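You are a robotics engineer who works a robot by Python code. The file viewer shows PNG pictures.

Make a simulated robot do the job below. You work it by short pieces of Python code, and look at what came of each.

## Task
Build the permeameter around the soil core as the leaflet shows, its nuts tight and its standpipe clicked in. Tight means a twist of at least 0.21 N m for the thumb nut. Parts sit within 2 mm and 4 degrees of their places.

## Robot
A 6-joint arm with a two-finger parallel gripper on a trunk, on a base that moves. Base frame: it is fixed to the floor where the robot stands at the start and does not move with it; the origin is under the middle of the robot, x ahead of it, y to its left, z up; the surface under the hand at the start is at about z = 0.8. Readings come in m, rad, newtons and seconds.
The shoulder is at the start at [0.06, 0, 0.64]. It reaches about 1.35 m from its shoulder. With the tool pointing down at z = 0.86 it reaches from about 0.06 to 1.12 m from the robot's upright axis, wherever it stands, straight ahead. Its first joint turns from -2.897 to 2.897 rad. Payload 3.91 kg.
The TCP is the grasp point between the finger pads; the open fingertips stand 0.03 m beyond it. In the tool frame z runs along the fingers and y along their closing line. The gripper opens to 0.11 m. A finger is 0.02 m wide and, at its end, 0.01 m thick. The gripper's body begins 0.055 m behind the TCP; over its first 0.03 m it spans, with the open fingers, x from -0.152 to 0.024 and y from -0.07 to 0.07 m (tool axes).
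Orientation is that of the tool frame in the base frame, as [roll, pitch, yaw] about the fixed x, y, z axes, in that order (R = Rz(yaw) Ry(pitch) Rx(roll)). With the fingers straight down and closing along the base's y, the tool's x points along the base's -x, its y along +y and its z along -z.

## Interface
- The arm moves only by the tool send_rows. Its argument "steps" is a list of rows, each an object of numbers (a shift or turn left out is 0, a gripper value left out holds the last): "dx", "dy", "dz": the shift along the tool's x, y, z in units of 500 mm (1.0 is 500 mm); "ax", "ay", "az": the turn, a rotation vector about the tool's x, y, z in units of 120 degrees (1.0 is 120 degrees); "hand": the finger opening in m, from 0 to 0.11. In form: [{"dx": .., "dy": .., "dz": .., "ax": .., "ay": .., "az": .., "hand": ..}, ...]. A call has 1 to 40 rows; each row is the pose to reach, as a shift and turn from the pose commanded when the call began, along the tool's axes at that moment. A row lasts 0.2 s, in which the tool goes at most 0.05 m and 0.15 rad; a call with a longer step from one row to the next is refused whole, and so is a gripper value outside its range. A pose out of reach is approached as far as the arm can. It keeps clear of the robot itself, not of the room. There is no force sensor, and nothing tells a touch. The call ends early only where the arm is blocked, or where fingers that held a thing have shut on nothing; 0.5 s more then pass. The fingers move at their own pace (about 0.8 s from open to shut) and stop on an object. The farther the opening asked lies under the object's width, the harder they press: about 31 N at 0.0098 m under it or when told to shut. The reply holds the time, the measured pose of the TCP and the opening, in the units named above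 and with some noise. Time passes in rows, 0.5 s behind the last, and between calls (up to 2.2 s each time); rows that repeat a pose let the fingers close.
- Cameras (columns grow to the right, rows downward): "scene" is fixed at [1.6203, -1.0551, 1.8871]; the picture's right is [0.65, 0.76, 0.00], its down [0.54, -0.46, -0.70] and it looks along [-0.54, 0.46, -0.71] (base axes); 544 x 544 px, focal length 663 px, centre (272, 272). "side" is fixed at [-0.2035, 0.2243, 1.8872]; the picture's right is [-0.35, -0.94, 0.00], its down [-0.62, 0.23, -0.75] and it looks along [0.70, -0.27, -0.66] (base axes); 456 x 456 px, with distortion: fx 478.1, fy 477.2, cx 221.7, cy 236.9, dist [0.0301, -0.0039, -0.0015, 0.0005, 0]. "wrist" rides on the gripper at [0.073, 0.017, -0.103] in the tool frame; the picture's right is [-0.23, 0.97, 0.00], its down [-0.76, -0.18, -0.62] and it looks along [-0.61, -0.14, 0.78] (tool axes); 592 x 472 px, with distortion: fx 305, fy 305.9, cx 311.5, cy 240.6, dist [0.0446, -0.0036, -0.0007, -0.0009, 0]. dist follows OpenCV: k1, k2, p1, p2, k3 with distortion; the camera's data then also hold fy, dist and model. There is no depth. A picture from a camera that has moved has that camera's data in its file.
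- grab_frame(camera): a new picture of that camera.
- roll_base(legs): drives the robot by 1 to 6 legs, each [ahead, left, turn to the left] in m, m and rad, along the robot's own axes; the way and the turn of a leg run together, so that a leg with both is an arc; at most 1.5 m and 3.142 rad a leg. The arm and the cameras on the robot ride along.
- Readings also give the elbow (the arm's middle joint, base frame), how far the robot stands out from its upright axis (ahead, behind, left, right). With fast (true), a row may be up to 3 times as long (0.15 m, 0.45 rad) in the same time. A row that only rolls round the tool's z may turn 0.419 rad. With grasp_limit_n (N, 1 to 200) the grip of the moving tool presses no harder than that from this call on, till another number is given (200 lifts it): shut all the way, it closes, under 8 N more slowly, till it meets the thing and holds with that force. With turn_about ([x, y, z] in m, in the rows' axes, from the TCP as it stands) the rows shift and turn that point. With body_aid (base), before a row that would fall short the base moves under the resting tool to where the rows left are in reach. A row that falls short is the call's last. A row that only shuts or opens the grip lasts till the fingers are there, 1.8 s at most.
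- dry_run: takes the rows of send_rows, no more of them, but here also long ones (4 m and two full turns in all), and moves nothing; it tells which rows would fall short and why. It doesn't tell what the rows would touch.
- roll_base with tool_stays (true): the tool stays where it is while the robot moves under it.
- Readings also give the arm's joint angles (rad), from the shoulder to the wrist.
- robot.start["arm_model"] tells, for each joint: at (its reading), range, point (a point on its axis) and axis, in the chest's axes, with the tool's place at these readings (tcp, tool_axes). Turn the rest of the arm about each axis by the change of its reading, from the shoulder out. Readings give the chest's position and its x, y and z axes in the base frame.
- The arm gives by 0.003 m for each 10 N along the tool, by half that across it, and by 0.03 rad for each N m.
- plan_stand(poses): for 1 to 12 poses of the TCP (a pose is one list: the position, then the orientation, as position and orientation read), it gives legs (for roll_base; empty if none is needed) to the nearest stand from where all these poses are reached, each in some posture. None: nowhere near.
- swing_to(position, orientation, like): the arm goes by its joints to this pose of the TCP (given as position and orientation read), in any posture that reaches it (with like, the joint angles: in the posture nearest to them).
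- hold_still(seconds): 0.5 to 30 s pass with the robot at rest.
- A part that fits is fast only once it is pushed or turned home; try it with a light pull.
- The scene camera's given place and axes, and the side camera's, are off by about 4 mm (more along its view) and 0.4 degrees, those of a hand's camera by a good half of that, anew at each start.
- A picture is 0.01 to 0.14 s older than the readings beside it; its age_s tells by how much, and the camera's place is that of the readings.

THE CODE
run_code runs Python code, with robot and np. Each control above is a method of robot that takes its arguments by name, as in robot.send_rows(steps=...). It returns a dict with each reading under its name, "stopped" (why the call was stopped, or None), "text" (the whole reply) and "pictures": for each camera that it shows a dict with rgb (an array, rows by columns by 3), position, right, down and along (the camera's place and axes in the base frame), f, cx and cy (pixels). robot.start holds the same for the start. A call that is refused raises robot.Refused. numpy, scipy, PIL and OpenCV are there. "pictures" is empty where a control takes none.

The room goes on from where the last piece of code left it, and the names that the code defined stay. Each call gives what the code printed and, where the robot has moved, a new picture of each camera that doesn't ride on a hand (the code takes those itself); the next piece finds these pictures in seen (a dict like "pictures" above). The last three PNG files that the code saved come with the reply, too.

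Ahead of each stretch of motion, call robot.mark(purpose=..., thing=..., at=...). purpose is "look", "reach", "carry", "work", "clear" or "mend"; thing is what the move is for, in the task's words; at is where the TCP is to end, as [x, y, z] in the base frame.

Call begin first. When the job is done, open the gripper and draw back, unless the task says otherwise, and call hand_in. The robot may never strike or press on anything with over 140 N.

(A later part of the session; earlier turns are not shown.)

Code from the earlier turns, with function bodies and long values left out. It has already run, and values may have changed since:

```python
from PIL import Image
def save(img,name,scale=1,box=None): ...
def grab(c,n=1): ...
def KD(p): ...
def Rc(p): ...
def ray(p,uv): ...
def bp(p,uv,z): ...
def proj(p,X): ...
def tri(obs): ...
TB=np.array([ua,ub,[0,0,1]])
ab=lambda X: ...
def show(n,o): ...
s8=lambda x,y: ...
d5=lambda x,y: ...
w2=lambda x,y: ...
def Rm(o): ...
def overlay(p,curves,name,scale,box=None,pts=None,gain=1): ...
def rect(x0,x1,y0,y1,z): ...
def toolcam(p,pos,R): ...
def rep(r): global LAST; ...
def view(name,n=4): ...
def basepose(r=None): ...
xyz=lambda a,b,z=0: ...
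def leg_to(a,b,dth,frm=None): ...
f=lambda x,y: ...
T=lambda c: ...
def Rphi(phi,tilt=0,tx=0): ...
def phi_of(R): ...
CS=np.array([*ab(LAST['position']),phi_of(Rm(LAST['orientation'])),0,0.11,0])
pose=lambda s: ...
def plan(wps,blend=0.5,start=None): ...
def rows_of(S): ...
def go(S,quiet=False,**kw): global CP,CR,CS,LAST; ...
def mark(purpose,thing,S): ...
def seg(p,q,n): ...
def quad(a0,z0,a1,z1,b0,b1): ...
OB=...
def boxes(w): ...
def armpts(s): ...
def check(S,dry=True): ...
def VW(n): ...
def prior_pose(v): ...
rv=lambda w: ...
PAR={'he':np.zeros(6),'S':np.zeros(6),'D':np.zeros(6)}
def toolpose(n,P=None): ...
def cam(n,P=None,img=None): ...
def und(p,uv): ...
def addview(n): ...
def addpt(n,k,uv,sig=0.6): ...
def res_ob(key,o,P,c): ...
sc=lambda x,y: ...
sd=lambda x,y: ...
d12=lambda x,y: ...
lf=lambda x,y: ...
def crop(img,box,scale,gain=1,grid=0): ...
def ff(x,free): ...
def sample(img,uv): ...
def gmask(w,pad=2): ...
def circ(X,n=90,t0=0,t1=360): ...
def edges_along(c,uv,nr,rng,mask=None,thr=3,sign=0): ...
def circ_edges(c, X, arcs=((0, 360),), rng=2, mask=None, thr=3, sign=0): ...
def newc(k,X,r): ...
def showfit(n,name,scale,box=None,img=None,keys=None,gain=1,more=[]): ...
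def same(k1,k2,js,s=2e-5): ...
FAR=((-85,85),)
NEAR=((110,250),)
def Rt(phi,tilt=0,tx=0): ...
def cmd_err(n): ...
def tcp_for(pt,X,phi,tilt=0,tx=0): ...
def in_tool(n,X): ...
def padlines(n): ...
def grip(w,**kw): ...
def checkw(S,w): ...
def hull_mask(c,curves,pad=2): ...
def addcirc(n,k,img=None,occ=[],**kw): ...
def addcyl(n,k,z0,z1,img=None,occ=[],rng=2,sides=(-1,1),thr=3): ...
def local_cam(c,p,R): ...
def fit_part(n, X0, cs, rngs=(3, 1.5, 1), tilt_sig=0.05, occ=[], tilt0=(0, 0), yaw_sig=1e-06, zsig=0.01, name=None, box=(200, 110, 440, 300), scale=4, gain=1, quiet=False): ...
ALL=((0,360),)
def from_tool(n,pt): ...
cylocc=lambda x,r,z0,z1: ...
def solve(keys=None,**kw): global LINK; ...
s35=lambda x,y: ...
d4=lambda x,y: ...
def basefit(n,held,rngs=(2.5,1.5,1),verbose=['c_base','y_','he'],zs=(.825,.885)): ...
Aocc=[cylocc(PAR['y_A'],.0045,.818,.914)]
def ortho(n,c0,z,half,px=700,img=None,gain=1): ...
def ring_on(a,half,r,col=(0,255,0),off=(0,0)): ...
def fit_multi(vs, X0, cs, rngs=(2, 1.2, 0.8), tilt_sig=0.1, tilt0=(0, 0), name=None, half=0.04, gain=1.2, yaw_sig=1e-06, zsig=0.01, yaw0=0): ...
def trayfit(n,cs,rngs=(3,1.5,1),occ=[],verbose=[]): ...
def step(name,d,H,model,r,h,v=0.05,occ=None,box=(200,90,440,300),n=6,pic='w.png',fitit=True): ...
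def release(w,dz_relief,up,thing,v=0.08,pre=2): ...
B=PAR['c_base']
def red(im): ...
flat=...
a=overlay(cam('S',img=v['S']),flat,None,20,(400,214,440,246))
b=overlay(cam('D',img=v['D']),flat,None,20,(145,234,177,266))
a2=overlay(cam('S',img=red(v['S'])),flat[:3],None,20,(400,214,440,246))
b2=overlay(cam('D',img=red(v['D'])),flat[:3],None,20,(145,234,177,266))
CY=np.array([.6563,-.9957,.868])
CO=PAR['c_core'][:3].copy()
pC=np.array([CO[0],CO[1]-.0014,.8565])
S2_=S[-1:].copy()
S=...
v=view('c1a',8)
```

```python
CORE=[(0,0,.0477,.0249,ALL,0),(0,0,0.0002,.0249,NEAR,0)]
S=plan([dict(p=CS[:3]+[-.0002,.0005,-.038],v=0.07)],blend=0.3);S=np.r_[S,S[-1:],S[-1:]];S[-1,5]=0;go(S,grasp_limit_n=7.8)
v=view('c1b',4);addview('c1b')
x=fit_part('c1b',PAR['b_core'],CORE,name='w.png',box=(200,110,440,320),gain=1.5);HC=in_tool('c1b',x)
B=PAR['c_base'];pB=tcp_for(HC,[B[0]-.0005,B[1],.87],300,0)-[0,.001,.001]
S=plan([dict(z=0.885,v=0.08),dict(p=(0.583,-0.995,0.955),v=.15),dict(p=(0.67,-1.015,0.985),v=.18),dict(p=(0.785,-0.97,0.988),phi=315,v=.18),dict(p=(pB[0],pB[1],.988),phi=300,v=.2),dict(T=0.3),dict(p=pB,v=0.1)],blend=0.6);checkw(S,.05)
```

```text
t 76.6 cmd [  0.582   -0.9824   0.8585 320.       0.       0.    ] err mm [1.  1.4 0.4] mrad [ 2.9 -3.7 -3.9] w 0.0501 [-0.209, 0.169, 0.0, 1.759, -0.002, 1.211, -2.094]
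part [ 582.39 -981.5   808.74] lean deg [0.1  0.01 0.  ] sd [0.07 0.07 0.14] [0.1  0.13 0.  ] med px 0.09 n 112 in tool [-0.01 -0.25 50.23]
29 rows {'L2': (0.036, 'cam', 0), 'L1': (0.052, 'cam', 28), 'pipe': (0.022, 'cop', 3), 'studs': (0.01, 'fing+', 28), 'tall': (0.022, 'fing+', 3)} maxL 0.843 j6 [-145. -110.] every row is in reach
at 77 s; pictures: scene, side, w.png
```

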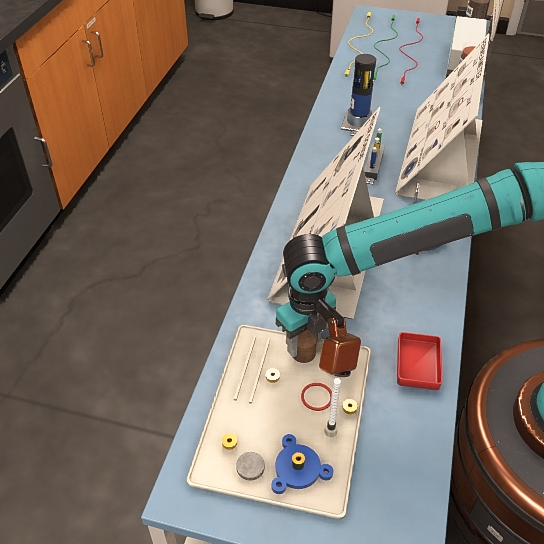

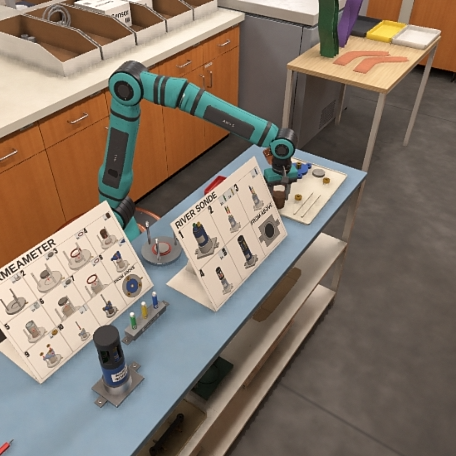

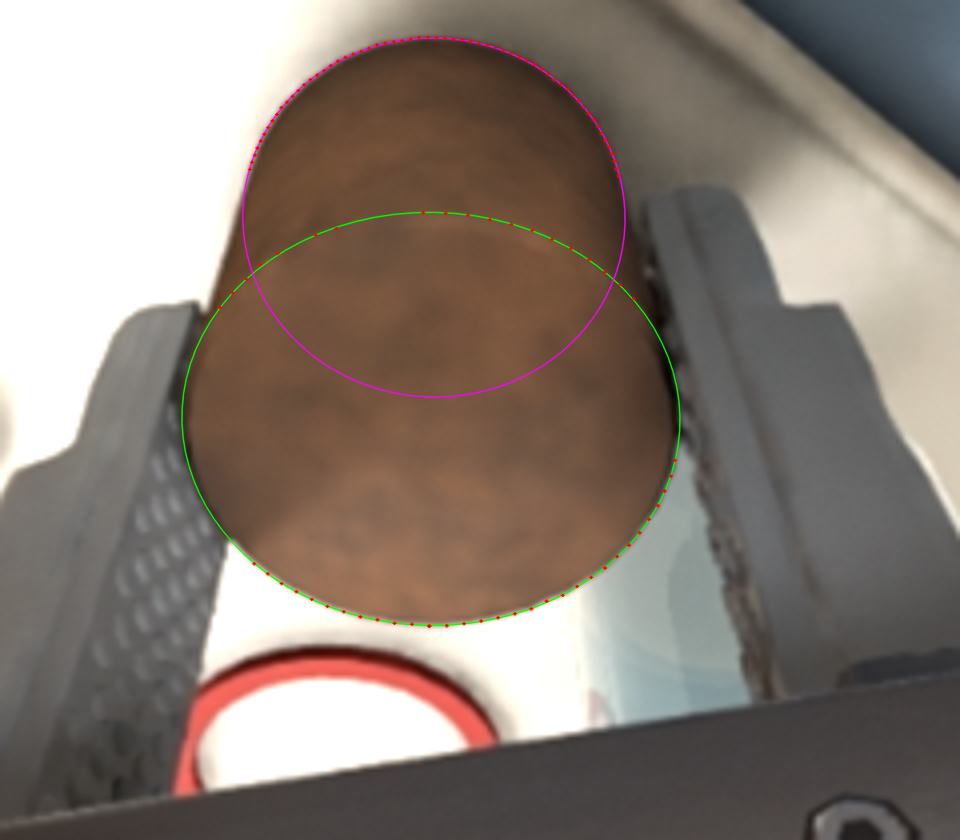

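```python
robot.mark(purpose='carry',thing='soil core',at=xyz(pB[0],pB[1],0.877).tolist())
S=plan([dict(T=0.2),dict(z=0.875,v=0.05)],blend=0.3);go(S)
v=view('c1c',4);addview('c1c')
x=fit_part('c1c',from_tool('c1c',HC),CORE);H2=in_tool('c1c',x)
if abs(H2[2]-HC[2])<0.0008:
    S=plan([dict(p=(0.583,-0.992,0.955),v=.15),dict(p=(0.67,-1.015,0.985),v=.18),dict(p=(0.785,-0.97,0.988),phi=315,v=.18),dict(p=(pB[0],pB[1],.988),phi=300,v=.2),dict(T=0.3),dict(p=pB,v=0.1)],blend=0.6);checkw(S,.05);go(S)
    v=view('c1d',8);addview('c1d');v['S']=grab('scene',4)
    x=fit_part('c1d',from_tool('c1d',HC),CORE,occ=Aocc)
    basefit('c1d',[cylocc(x,.025,x[2],x[2]+.048)],verbose=['c_base'])
    x=fit_part('c1d',from_tool('c1d',HC),CORE,occ=Aocc,name='w.png',box=(200,30,440,290),scale=4,gain=1.3)
```

```text
t 78.0 cmd [  0.582   -0.9824   0.875  320.       0.       0.    ] err mm [-0.1  1.4  0.7] mrad [ 2.9 -3.7 -3.9] w 0.0501 [-0.209, 0.164, 0.0, 1.737, -0.002, 1.241, -2.096]
part [ 582.23 -981.39  824.87] lean deg [ 0.04 -0.02 -0.  ] sd [0.07 0.07 0.15] [0.11 0.12 0.  ] med px 0.10 n 111 in tool [-0.02 -0.27 50.26]
28 rows {'L2': (0.042, 'cam', 0), 'L1': (0.052, 'cam', 27), 'pipe': (0.023, 'cop', 2), 'studs': (0.01, 'fing+', 27), 'tall': (0.023, 'fing+', 2)} maxL 0.841 j6 [-145. -110.] every row is in reach
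t 84.6 cmd [  0.7767  -0.5471   0.9192 300.       0.       0.    ] err mm [-1.3  2.6  2.6] mrad [-1.2  0.   2.2] w 0.0501 [0.574, -0.162, 0.0, 2.011, 0.002, 1.292, -2.538]
part [ 775.27 -544.51  870.77] lean deg [-0.16  0.27 -0.  ] sd [0.07 0.07 0.13] [0.09 0.13 0.  ] med px 0.09 n 114 in tool [ 0.01 -0.32 50.24]
c_base     [ 777.  -546.3  817.9   66.2  -37. ] +- [ 0.2  0.3  0.4  0.2 88.4]
v:c1d      [ 0.   0.1 -0.3  0.1 -0.1  0. ] +- [0.2 0.2 0.2 1.  0.9 1. ]
worst [(('leaflet', 'At'), np.float64(1.05)), (('S', 'Ct'), np.float64(0.98)), (('leaflet', 'Bt'), np.float64(0.98)), (('start', 'Bb'), np.float64(0.83)), (('r1e', 'y_B'), np.float64(0.71)), (('tool', 'f4'), np.float64(0.67))] median 0.18752856101284568
cmd err (array([-1.0967,  2.8935,  1.4413]), array([-1.5054,  0.4499,  2.4707]))
part [ 775.3  -544.41  870.44] lean deg [-0.16  0.26 -0.  ] sd [0.07 0.07 0.13] [0.09 0.13 0.  ] med px 0.09 n 114 in tool [ 0.01 -0.32 50.24]
at 85 s; pictures: scene, side, w.png
```

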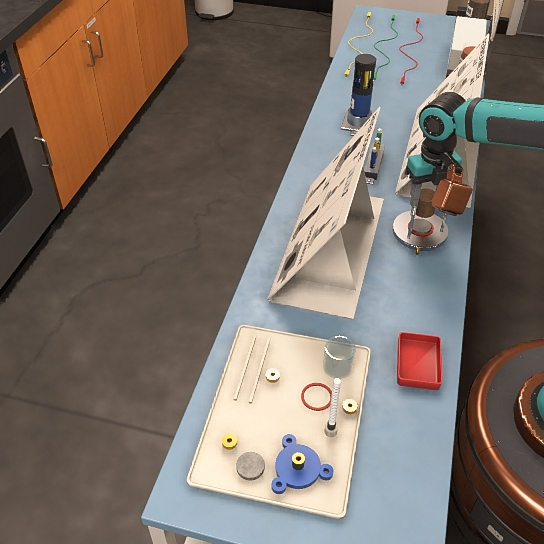

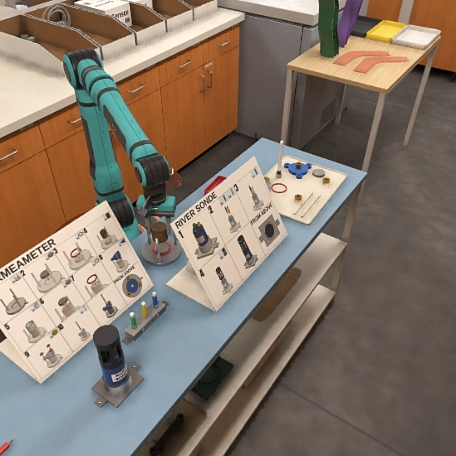

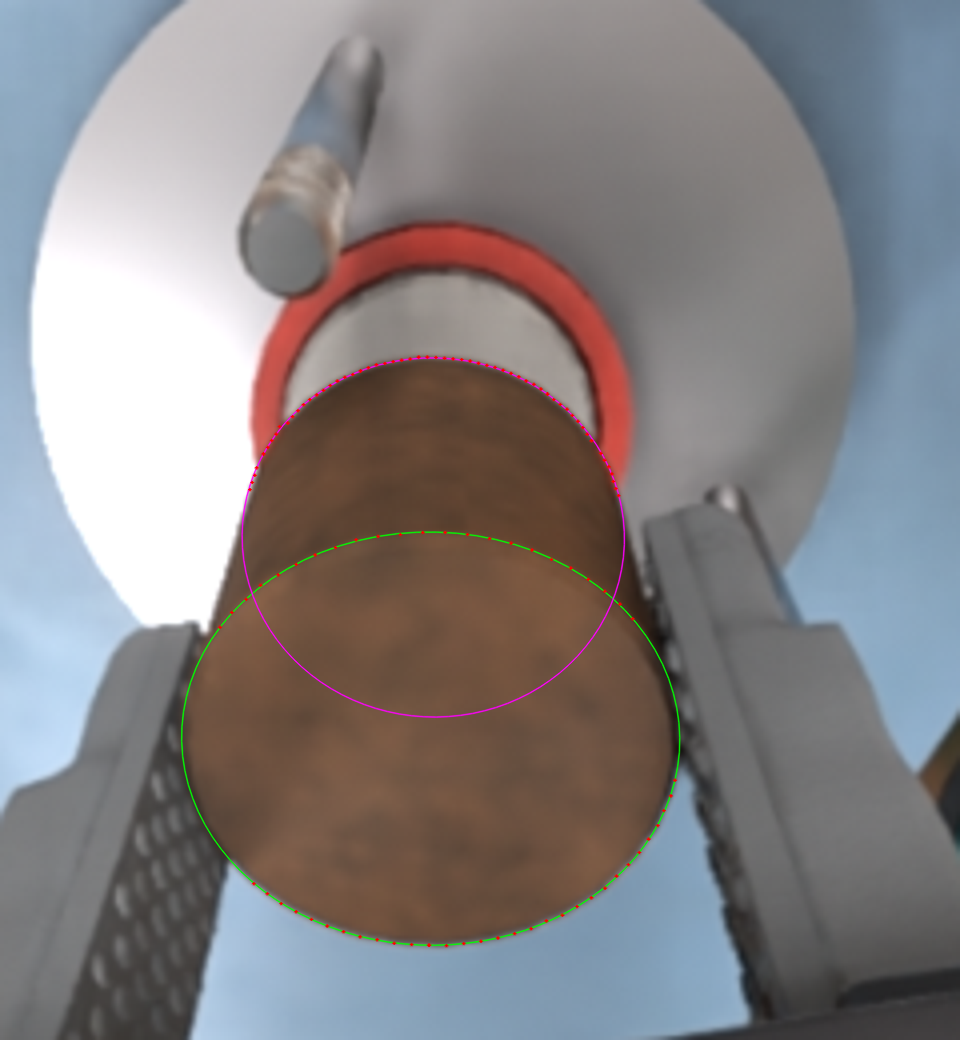

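```python
HC=np.array([0,-.0003,.05024]);AX=np.array([.7765,-.5465])
x=step('c1e',np.r_[AX,.8295]-x[:3]+[-.0005,.0008,0],HC,CORE,.025,.048,box=(200,70,440,290))
```

```text
t 86.5 cmd [  0.7774  -0.5484   0.8783 300.       0.       0.    ] err mm [0.3 2.  1.7] mrad [-1.2  0.   2.2] w 0.0501 
c_base     [ 777.1 -546.3  817.9   66.2  -37.6] +- [ 0.2  0.3  0.4  0.2 88.1]
v:c1e      [-0.6 -0.1  0.2 -0.1  0.2  0. ] +- [0.1 0.2 0.2 1.  0.9 1. ]
worst [(('leaflet', 'At'), np.float64(1.05)), (('S', 'Ct'), np.float64(0.99)), (('leaflet', 'Bt'), np.float64(0.99)), (('start', 'Bb'), np.float64(0.83)), (('r1e', 'y_B'), np.float64(0.71)), (('tool', 'f4'), np.float64(0.67))] median 0.1871523463430721
cmd err (array([0.0319, 1.5563, 1.2683]), array([-0.7659,  0.6026,  2.5997]))
held at [ 777.15 -547.    829.32] off base [ 0.07 -0.71 11.47]
part [ 777.03 -546.86  829.46] lean deg [-0.04  0.32  0.  ] sd [0.09 0.09 0.14] [0.1  0.15 0.  ] med px 0.12 n 108 in tool [ 0.18 -0.34 50.11]
at 86 s; pictures: scene, side, w.png
```

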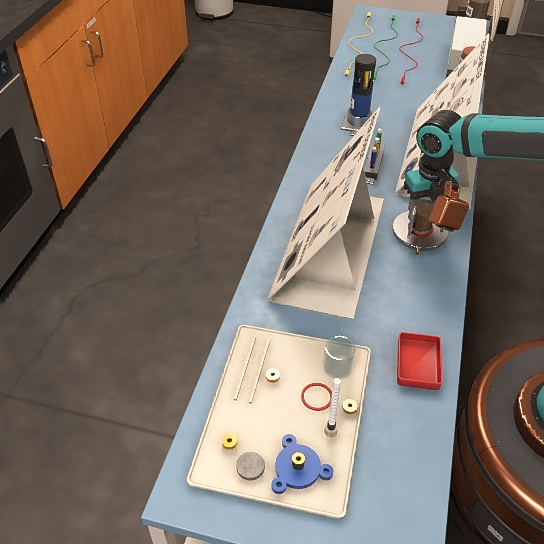

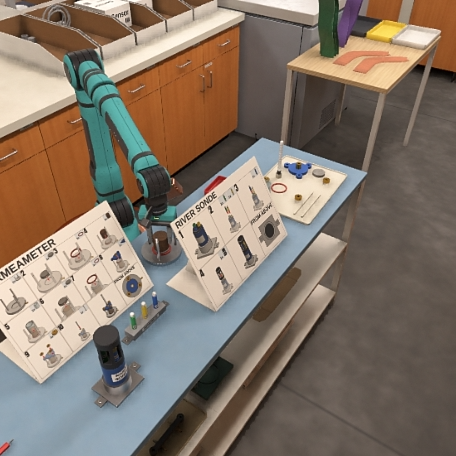

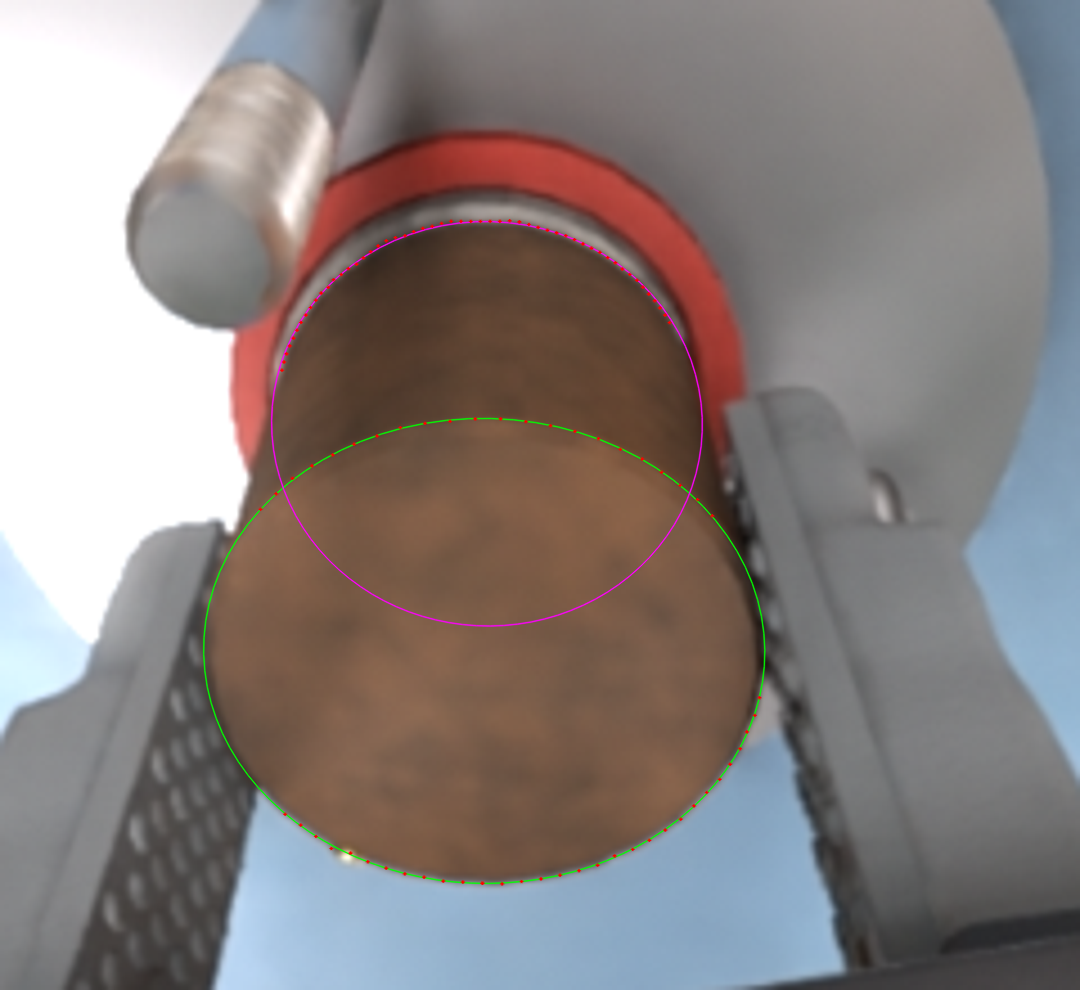

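```python
x=step('c1f',[-.0005,.0006,-.0045],HC,CORE,.025,.048,v=0.012,box=(200,70,440,290))
```

```text
t 87.5 cmd [  0.7769  -0.5478   0.8738 300.       0.       0.    ] err mm [0.2 1.3 4.9] mrad [0.1 1.9 2.2] w 0.0501 
c_base     [ 777.1 -546.3  817.9   66.2  -37.9] +- [ 0.1  0.3  0.4  0.2 88. ]
v:c1f      [-0.1  0.   0.   0.  -0.1  0. ] +- [0.1 0.2 0.2 1.  0.9 1. ]
worst [(('leaflet', 'At'), np.float64(1.05)), (('S', 'Ct'), np.float64(0.99)), (('leaflet', 'Bt'), np.float64(0.99)), (('start', 'Bb'), np.float64(0.83)), (('r1e', 'y_B'), np.float64(0.71)), (('tool', 'f4'), np.float64(0.67))] median 0.18696411330996743
cmd err (array([-0.299 ,  1.3628,  4.6713]), array([-0.5019,  1.5732,  1.5821]))
held at [ 776.27 -546.58  828.23] off base [-0.81 -0.29 10.38]
part [ 776.3  -546.59  828.32] lean deg [-0.07  0.19 -0.  ] sd [0.11 0.08 0.14] [0.1  0.16 0.  ] med px 0.10 n 100 in tool [-0.03 -0.28 50.15]
at 88 s; pictures: scene, side, w.png
```

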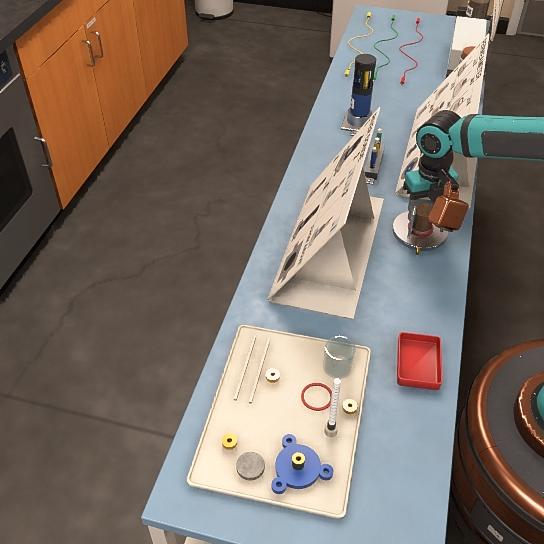

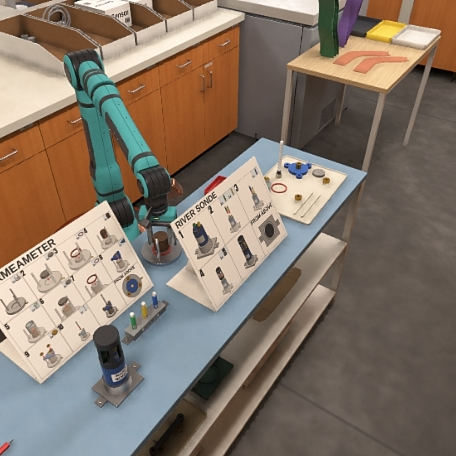

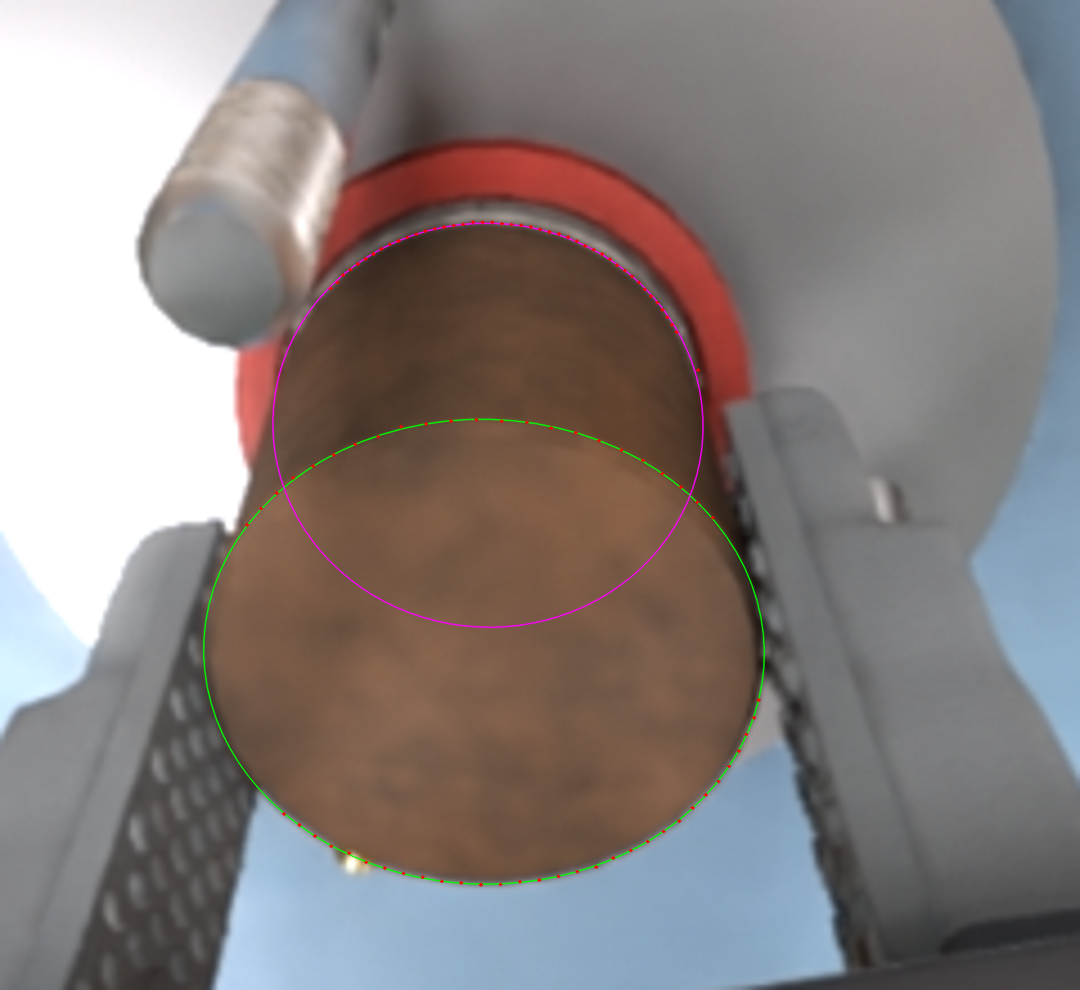

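```python
release(.064,.003,.075,'soil core',pre=3,v=0.12)
v=view('c1g',8);addview('c1g');v['S']=grab('scene',4)
basefit('c1g',[cylocc(AX,.025,.83,.877)],verbose=['c_base'])
xc=fit_part('c1g',[*AX,.8283],CORE,occ=Aocc,name='w.png',box=(200,0,440,220),scale=4,gain=1.3)
xc=fit_part('c1g',[*AX,.8283],CORE,occ=Aocc,tilt_sig=1e-4)
OB.pop('tall');OB['stack']=(circ([*AX,.877,.025],30),0.)
pY=np.array([CY[0],CY[1]-.0014,.871])
S=plan([dict(z=0.972,v=0.12),dict(p=(0.785,-0.94,0.975),phi=312,hand=0.076),dict(p=pY+[0.01,-.002,.095],phi=320),dict(p=pY+[0,0,.04],v=0.13)]);check(S)
S2_=S[-1:].copy();S2_[:,2]-=.04;check(S2_,dry=False)
```

```text
t 89.6 cmd [  0.7769  -0.5478   0.9488 300.       0.       0.064 ] err mm [0.2 1.5 0.3] mrad [0.6 1.  2.2] w 0.064 
c_base     [ 777.1 -546.2  818.    66.1  -14.7] +- [ 0.1  0.2  0.4  0.2 86.1]
v:c1g      [ 0.  -0.3  0.3 -0.4 -0.2  0.2] +- [0.2 0.2 0.2 0.9 0.9 0.9]
worst [(('leaflet', 'At'), np.float64(1.04)), (('S', 'Ct'), np.float64(0.96)), (('start', 'Bb'), np.float64(0.85)), (('leaflet', 'Bt'), np.float64(0.85)), (('leaflet', 'Bb'), np.float64(0.74)), (('r1e', 'y_B'), np.float64(0.72))] median 0.1905455959814385
cmd err (array([0.061 , 1.2118, 0.5485]), array([-0.4822,  1.246 ,  1.8465]))
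part [ 776.53 -546.84  828.36] lean deg [-0.24  0.01 -0.  ] sd [0.14 0.12 0.27] [0.14 0.2  0.  ] med px 0.11 n 114 in tool [ -0.06  -0.37 120.98]
part [ 776.56 -546.75  828.23] lean deg [-0. -0.  0.] sd [0.06 0.1  0.27] [0.01 0.01 0.  ] med px 0.11 n 113 in tool [  0.01  -0.29 121.12]
18 rows {'L2': (0.034, 'cam', 13), 'L1': (0.067, 'cam', 0), 'pipe': (0.057, 'cop', 17), 'studs': (0.013, 'fing+', 0), 'stack': (0.045, 'fing+', 0)} maxL 0.793 j6 [-145. -110.] every row is in reach
1 rows {'L2': (0.044, 'cam', 0), 'L1': (0.412, 'forearm', 0), 'pipe': (0.057, 'cop', 0), 'studs': (0.348, 'cam', 0), 'stack': (0.382, 'cam', 0)} maxL 0.753 j6 [-116. -116.]
at 90 s; pictures: scene, side, w.png
```

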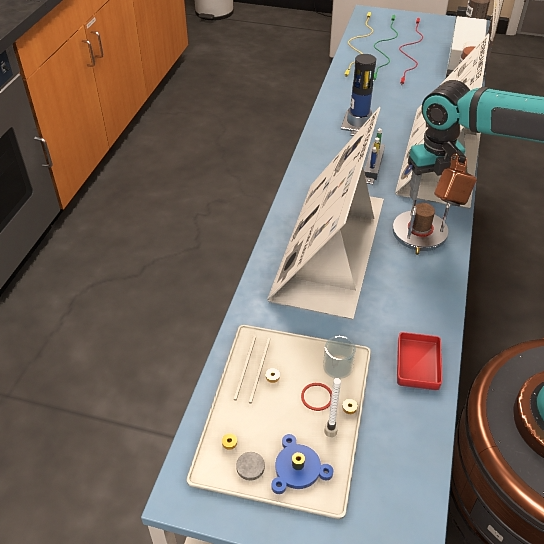

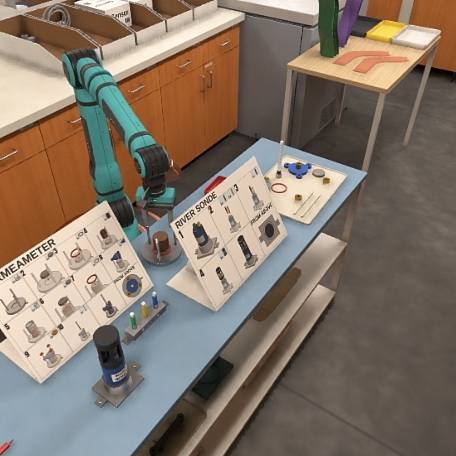

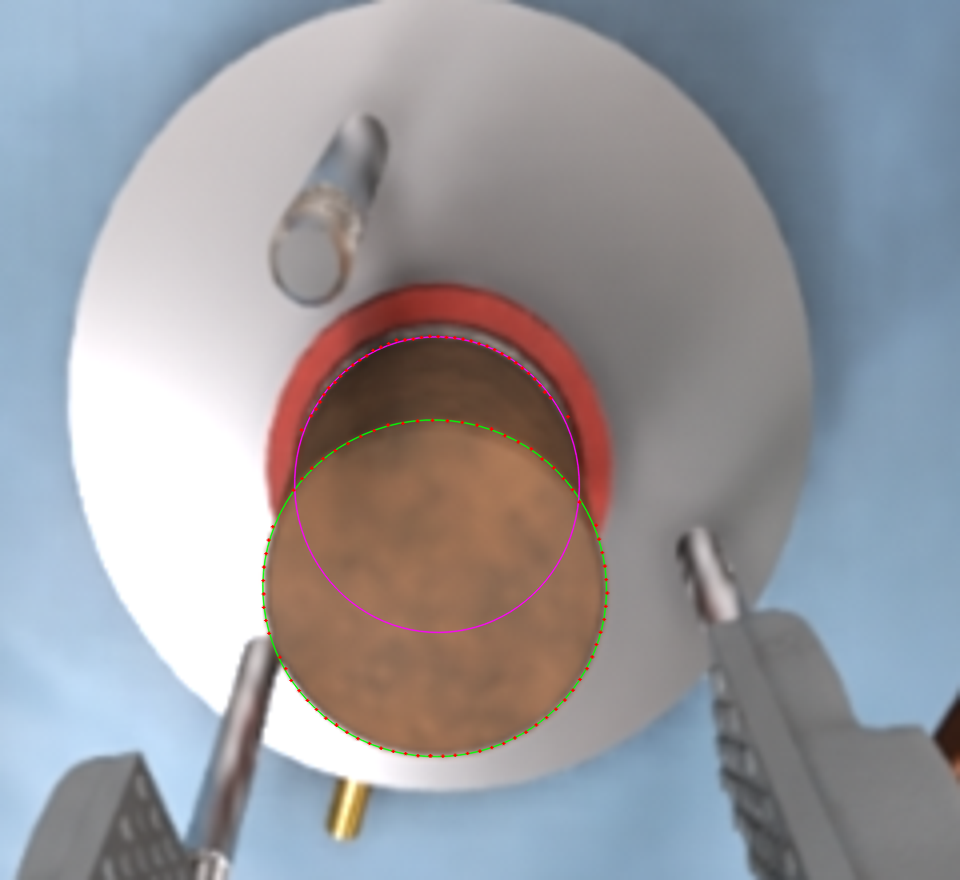

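```python
S=plan([dict(z=0.968,v=0.12),dict(p=(0.775,-0.97,0.97),phi=314,hand=0.076),dict(p=pY+[0.005,-.002,.085],phi=320),dict(p=pY+[0,0,.04],v=0.13)]);check(S)
robot.mark(purpose='reach',thing='clear cylinder',at=(pY@TB).tolist());go(S)
v=view('y1a',12);addview('y1a')
trayfit('y1a',[('c_rBo',FAR),('b_rBo',NEAR),('c_rBi',NEAR),('b_rBi',FAR),('c_nut1',FAR),('c_nut3',FAR)])
for k,z,r in[('c_cyo',.868,.0303),('c_cyi',.868,.0258),('b_cyo',.8083,.0303),('b_cyi',.8083,.0258)]:newc(k,[CY[0],CY[1],z],r)
a=showfit('y1a',None,5,(240,70,380,250),keys=['c_cyo','c_cyi','b_cyo','b_cyi'])
def enh(img,box,scale,lo=None,hi=None):
    a=img[box[1]:box[3],box[0]:box[2]];lo=np.percentile(a,3) if lo is None else lo;hi=np.percentile(a,99.5) if hi is None else hi
    return crop((img-lo)/(hi-lo)*255,box,scale)
Image.fromarray(np.hstack([a,enh(v['img']['rgb'],(240,70,380,250),5,100,220)])).save('w.png')
```

```text
18 rows {'L2': (0.038, 'cam', 14), 'L1': (0.067, 'cam', 0), 'pipe': (0.057, 'cop', 17), 'studs': (0.013, 'fing+', 0), 'stack': (0.045, 'fing+', 0)} maxL 0.788 j6 [-145. -110.] every row is in reach
t 94.1 cmd [  0.6563  -0.9971   0.911  320.       0.       0.076 ] err mm [0.4 1.1 0.8] mrad [-0.2 -1.1 -1.9] w 0.0737 [-0.272, 0.045, 0.0, 1.813, -0.002, 1.281, -2.033]
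b_rBi      [  630.6 -1077.8   808.6    25.7   -93.7] +- [ 0.2  0.2  0.3  0.1 64.3]
b_rBo      [  630.6 -1077.8   808.6    31.1     5. ] +- [ 0.2  0.2  0.3  0.1 72.3]
c_nut1     [  537.  -1056.9   821.7    13.8    14. ] +- [ 0.2  0.2  0.3  0.1 96.8]
c_nut3     [  695.5 -1089.2   822.3    13.5   120.7] +- [  0.2   0.2   0.4   0.1 112.5]
c_rBi      [  630.6 -1077.8   811.6    25.7    41.7] +- [ 0.2  0.2  0.3  0.1 71.8]
c_rBo      [  630.6 -1077.8   811.6    31.1  -114.1] +- [ 0.2  0.2  0.3  0.1 67.9]
v:y1a      [-0.1  0.3 -0.9  0.7 -0.6 -0.8] +- [0.2 0.2 0.2 0.9 0.9 0.8]
worst [(('leaflet', 'At'), np.float64(1.08)), (('S', 'Ct'), np.float64(0.95)), (('leaflet', 'Bt'), np.float64(0.9)), (('start', 'Bb'), np.float64(0.84)), (('leaflet', 'Bb'), np.float64(0.74)), (('r1e', 'y_B'), np.float64(0.72))] median 0.19487190747386668
cmd err (array([0.0919, 1.5417, 0.3604]), array([ 1.3861, -0.5914, -2.1753]))
at 94 s; pictures: scene, side, w.png
```

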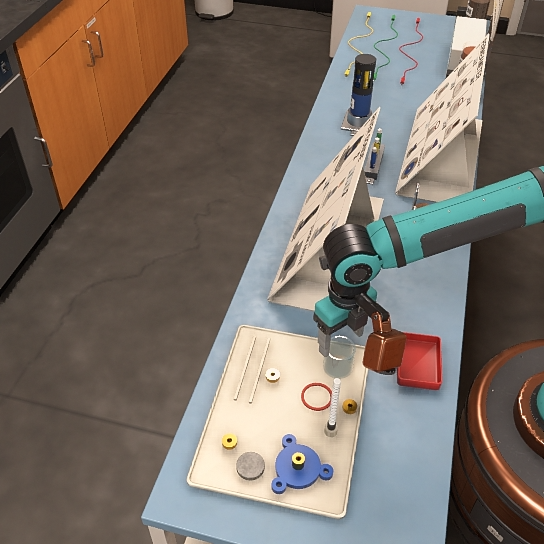

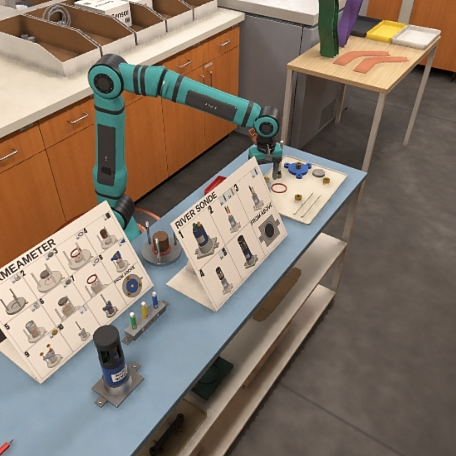

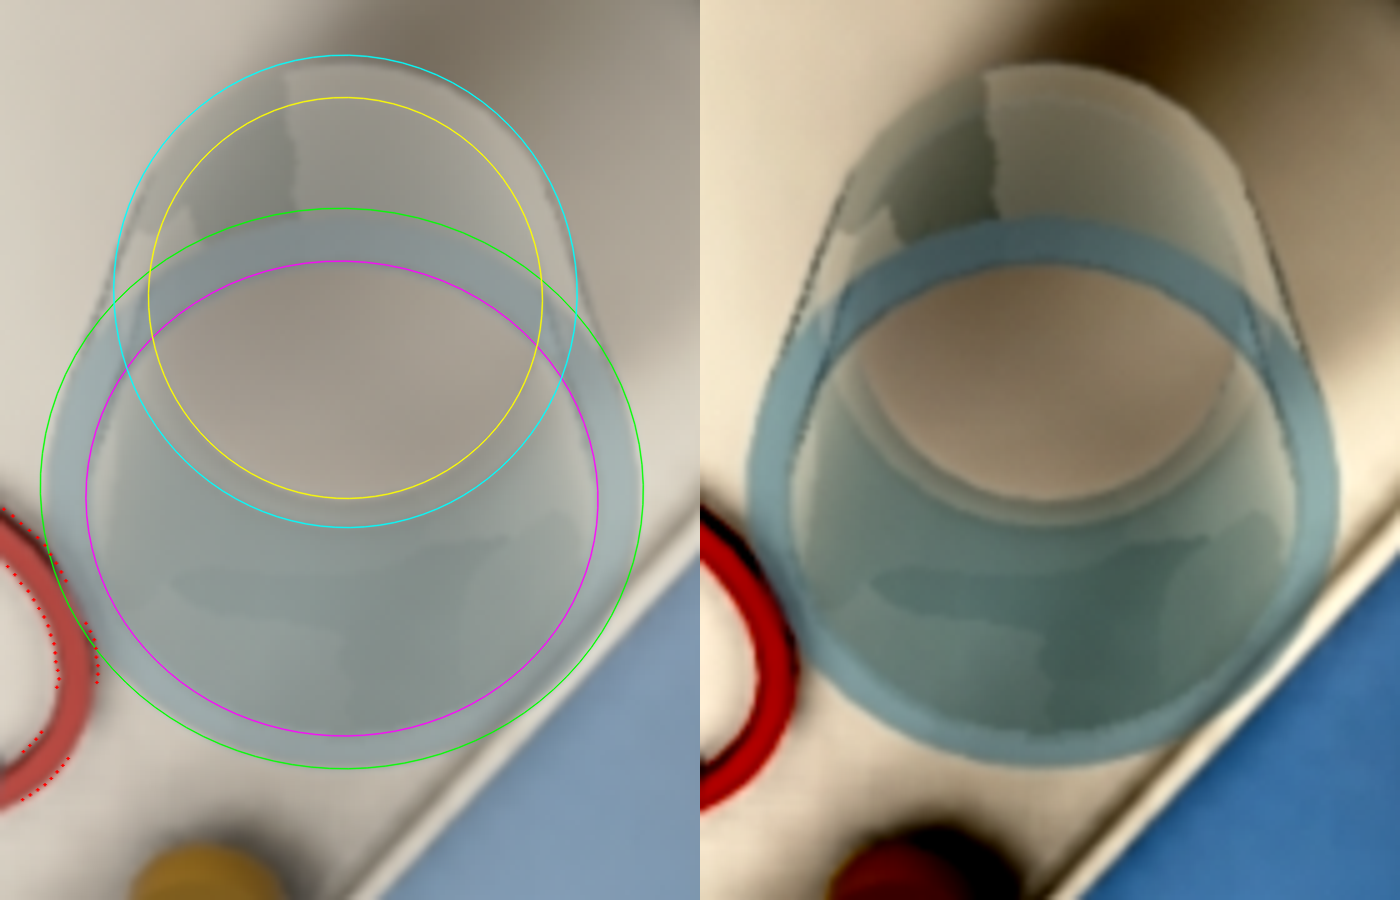

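```python
same('c_cyo','c_cyi',(0,1,2));same('c_cyo','b_cyo',(0,1,3));same('c_cyi','b_cyi',(0,1,3));same('b_cyo','b_cyi',(2,))
for rng in(2,1.2):
    for k,arcs in[('c_cyo',ALL),('c_cyi',ALL),('b_cyo',((130,230),)),('b_cyi',((-60,60),))]: addcirc('y1a',k,arcs=arcs,rng=rng,thr=2)
    for k in('c_cyo','c_cyi'):addcirc('drive4',k,rng=rng,thr=2)
    _=solve(it=2,verbose=['c_cy','b_cy'] if rng<2 else False)
t=in_tool('y1a',PAR['c_cyo']);print(t);d=PAR['c_cyo'][:3]-from_tool('y1a',[0,0,t[2]]);print(d)
ro,ri,hh=PAR['c_cyo'][3],PAR['c_cyi'][3],PAR['c_cyo'][2]-PAR['b_cyo'][2]
CYL=[(0,0,hh,ro,ALL,0),(0,0,hh,ri,ALL,0),(0,0,0,ro,((125,235),),0),(0,0,0,ri,((-50,50),),0)]
S=plan([dict(p=CS[:3]+[d[0],d[1],-.038],v=0.07)],blend=0.3);S=np.r_[S,S[-1:],S[-1:]];S[-1,5]=0;go(S,grasp_limit_n=14)
v=view('y1b',12);addview('y1b')
x=fit_part('y1b',PAR['b_cyo'],CYL,name='w.png',box=(200,90,440,320),scale=4.5,gain=1.1);HY=in_tool('y1b',x)
```

```text
b_cyi      [ 656.5 -995.9  808.9   25.5  -27.3] +- [  0.2   0.2   0.6   0.1 140.1]
b_cyo      [ 656.5 -995.9  808.9   29.9   11.5] +- [  0.2   0.2   0.6   0.1 123.8]
c_cyi      [ 656.5 -995.9  867.9   25.5   30.9] +- [  0.2   0.2   0.4   0.1 122.4]
c_cyo      [ 656.5 -995.9  867.9   29.9    7.5] +- [  0.2   0.2   0.4   0.1 108.8]
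worst [(('leaflet', 'At'), np.float64(1.1)), (('S', 'Ct'), np.float64(0.95)), (('leaflet', 'Bt'), np.float64(0.92)), (('start', 'Bb'), np.float64(0.83)), (('leaflet', 'Bb'), np.float64(0.73)), (('r1e', 'y_B'), np.float64(0.72))] median 0.19566561387710926
[-0.0003 -0.0002  0.0434]
[ 0.0001 -0.0004 -0.    ]
t 96.7 cmd [  0.6564  -0.9975   0.873  320.       0.       0.    ] err mm [0.7 0.9 0.6] mrad [ 3.7  3.4 -1.9] w 0.0591 [-0.276, 0.059, 0.0, 1.869, -0.005, 1.208, -2.03]
part [ 656.17 -996.51  809.98] lean deg [-0.    0.38  0.  ] sd [0.07 0.06 0.13] [0.07 0.08 0.  ] med px 0.19 n 191 in tool [ 0.49 -0.37 63.57]
at 97 s; pictures: scene, side, w.png
```

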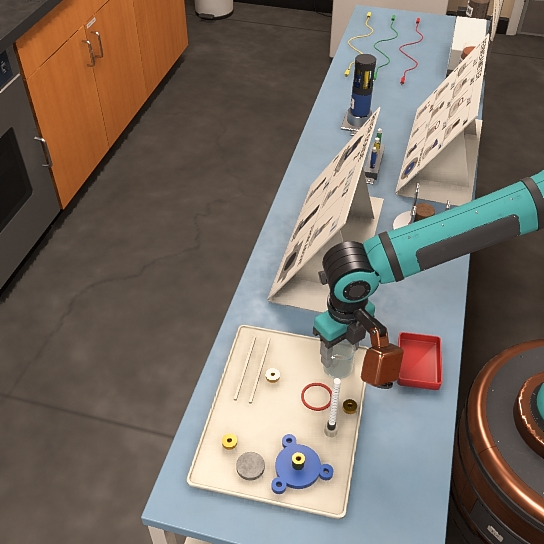

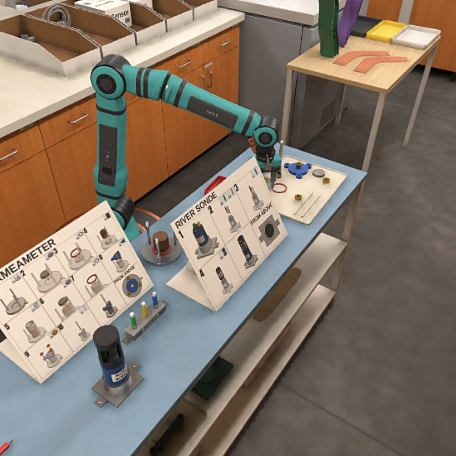

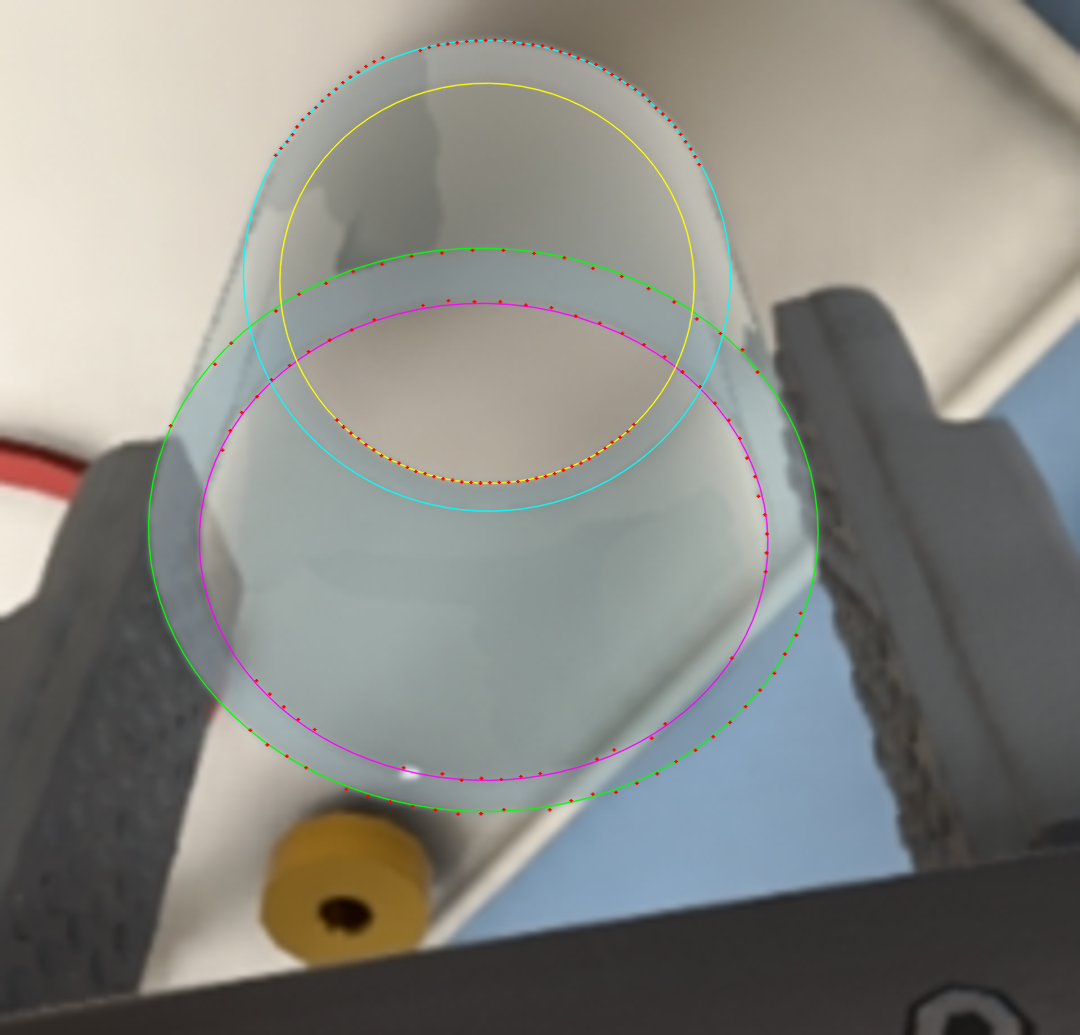

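```python
AX=np.array([.7765,-.5467])
pB=tcp_for(HY,[*AX,.895],300,0)-[-.0005,.002,.0013]
S=plan([dict(z=0.895,v=0.1),dict(p=(0.675,-1.0,0.97),v=.18),dict(p=(0.785,-0.965,1.0),phi=315,v=.2),dict(p=(pB[0],pB[1],1.002),phi=300),dict(T=0.3),dict(p=pB,v=0.08)],blend=0.55);checkw(S,.06)
robot.mark(purpose='carry',thing='clear cylinder',at=xyz(pB[0],pB[1],0.886).tolist());go(S)
v=view('y1c',12);addview('y1c')
x=from_tool('y1c',HY);STACK=[cylocc(AX,.025,.83,.877),cylocc(AX,.031,.818,.821)]
basefit('y1c',[cylocc(x,.03,x[2],x[2]+.06)]+STACK,verbose=['c_base'])
x=fit_part('y1c',from_tool('y1c',HY),CYL,occ=Aocc+STACK,rngs=(1.5,1),name='w.png',box=(200,20,440,300),scale=4,gain=1.2)
print(from_tool('y1c',HY))
```

```text
23 rows {'L2': (0.04, 'cam', 4), 'L1': (0.069, 'cam', 22), 'pipe': (0.057, 'cop', 0), 'studs': (0.017, 'fing+', 22), 'stack': (0.051, 'fing+', 22)} maxL 0.787 j6 [-145. -111.] every row is in reach
t 102.2 cmd [  0.7776  -0.5489   0.9573 300.       0.       0.    ] err mm [1.  2.5 1.2] mrad [-3.9  0.7  1.2] w 0.0591 [0.572, -0.178, 0.0, 1.955, 0.003, 1.363, -2.532]
c_base     [ 777.1 -546.2  818.    66.1  -15.6] +- [ 0.1  0.2  0.4  0.2 84.9]
v:y1c      [-0.4  0.   0.2  0.1  0.3 -0. ] +- [0.2 0.2 0.3 0.9 0.9 1. ]
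worst [(('leaflet', 'At'), np.float64(1.1)), (('S', 'Ct'), np.float64(0.95)), (('leaflet', 'Bt'), np.float64(0.91)), (('start', 'Bb'), np.float64(0.84)), (('leaflet', 'Bb'), np.float64(0.74)), (('r1e', 'y_B'), np.float64(0.72))] median 0.19569090365861877
cmd err (array([0.3113, 2.4112, 1.304 ]), array([-2.9356,  1.4458, -0.0455]))
part [ 777.79 -547.    894.55] lean deg [-0.82 -0.48 -0.  ] sd [0.18 0.16 0.19] [0.12 0.18 0.  ] med px 0.33 n 104 in tool [-0.24 -0.14 64.03]
[ 0.7772 -0.5465  0.895 ]
at 102 s; pictures: scene, side, w.png
```

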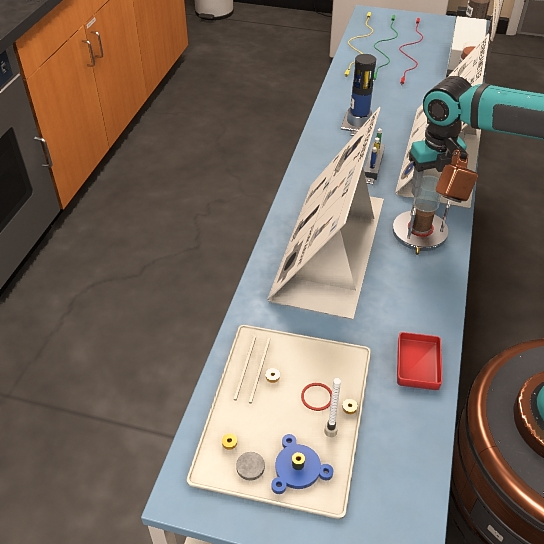

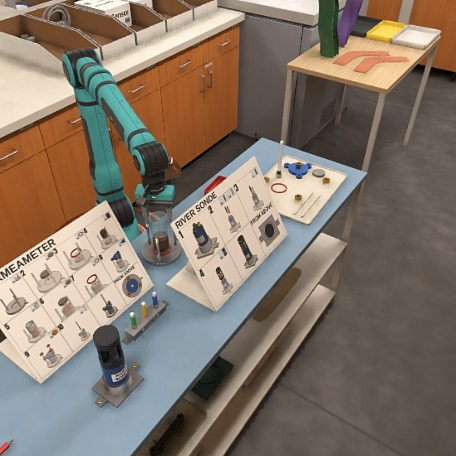

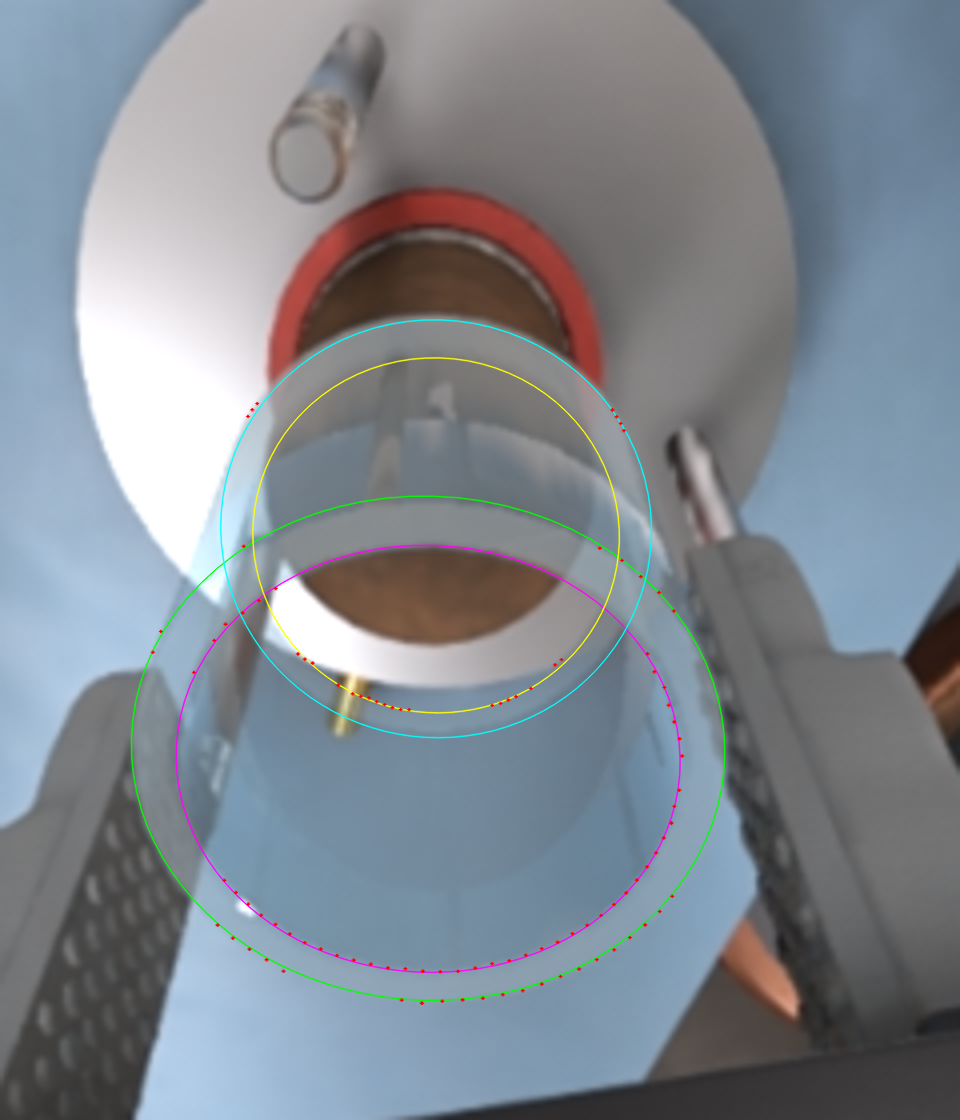

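```python
x=fit_part('y1c',from_tool('y1c',HY),CYL,occ=Aocc,rngs=(1.5,1));HY=(HY+in_tool('y1c',x))/2;print(HY)
x=from_tool('y1c',HY)
x=step('y1d',np.r_[AX,.8805]-x[:3],HY,CYL,.03,.06,v=0.03,box=(200,50,440,300),n=10)
```

```text
part [ 777.27 -546.4   894.88] lean deg [-0.31  0.02  0.  ] sd [0.08 0.06 0.13] [0.07 0.11 0.  ] med px 0.20 n 168 in tool [ 0.53 -0.29 63.69]
[ 0.0005 -0.0003  0.0636]
t 103.5 cmd [  0.7768  -0.5492   0.9428 300.       0.       0.    ] err mm [-0.1  1.9  1.7] mrad [-3.9  0.7  1.2] w 0.0591 
c_base     [ 777.  -546.2  818.    66.1  -11.7] +- [ 0.1  0.2  0.4  0.2 84.1]
v:y1d      [ 0.9 -0.1 -0.1  0.  -0.8 -0.3] +- [0.2 0.2 0.2 0.9 0.9 1. ]
worst [(('leaflet', 'At'), np.float64(1.11)), (('S', 'Ct'), np.float64(0.98)), (('leaflet', 'Bt'), np.float64(0.91)), (('start', 'Bb'), np.float64(0.84)), (('leaflet', 'Bb'), np.float64(0.74)), (('r1e', 'y_B'), np.float64(0.72))] median 0.19446254380850894
cmd err (array([0.2995, 1.4737, 2.0353]), array([-3.3364,  0.9262,  0.3588]))
held at [ 776.52 -547.66  881.23] off base [-0.52 -1.51 63.22]
part [ 776.51 -547.6   881.3 ] lean deg [-0.37  0.04 -0.  ] sd [0.08 0.07 0.13] [0.07 0.1  0.  ] med px 0.20 n 180 in tool [ 0.57 -0.31 63.56]
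at 104 s; pictures: scene, side, w.png
```

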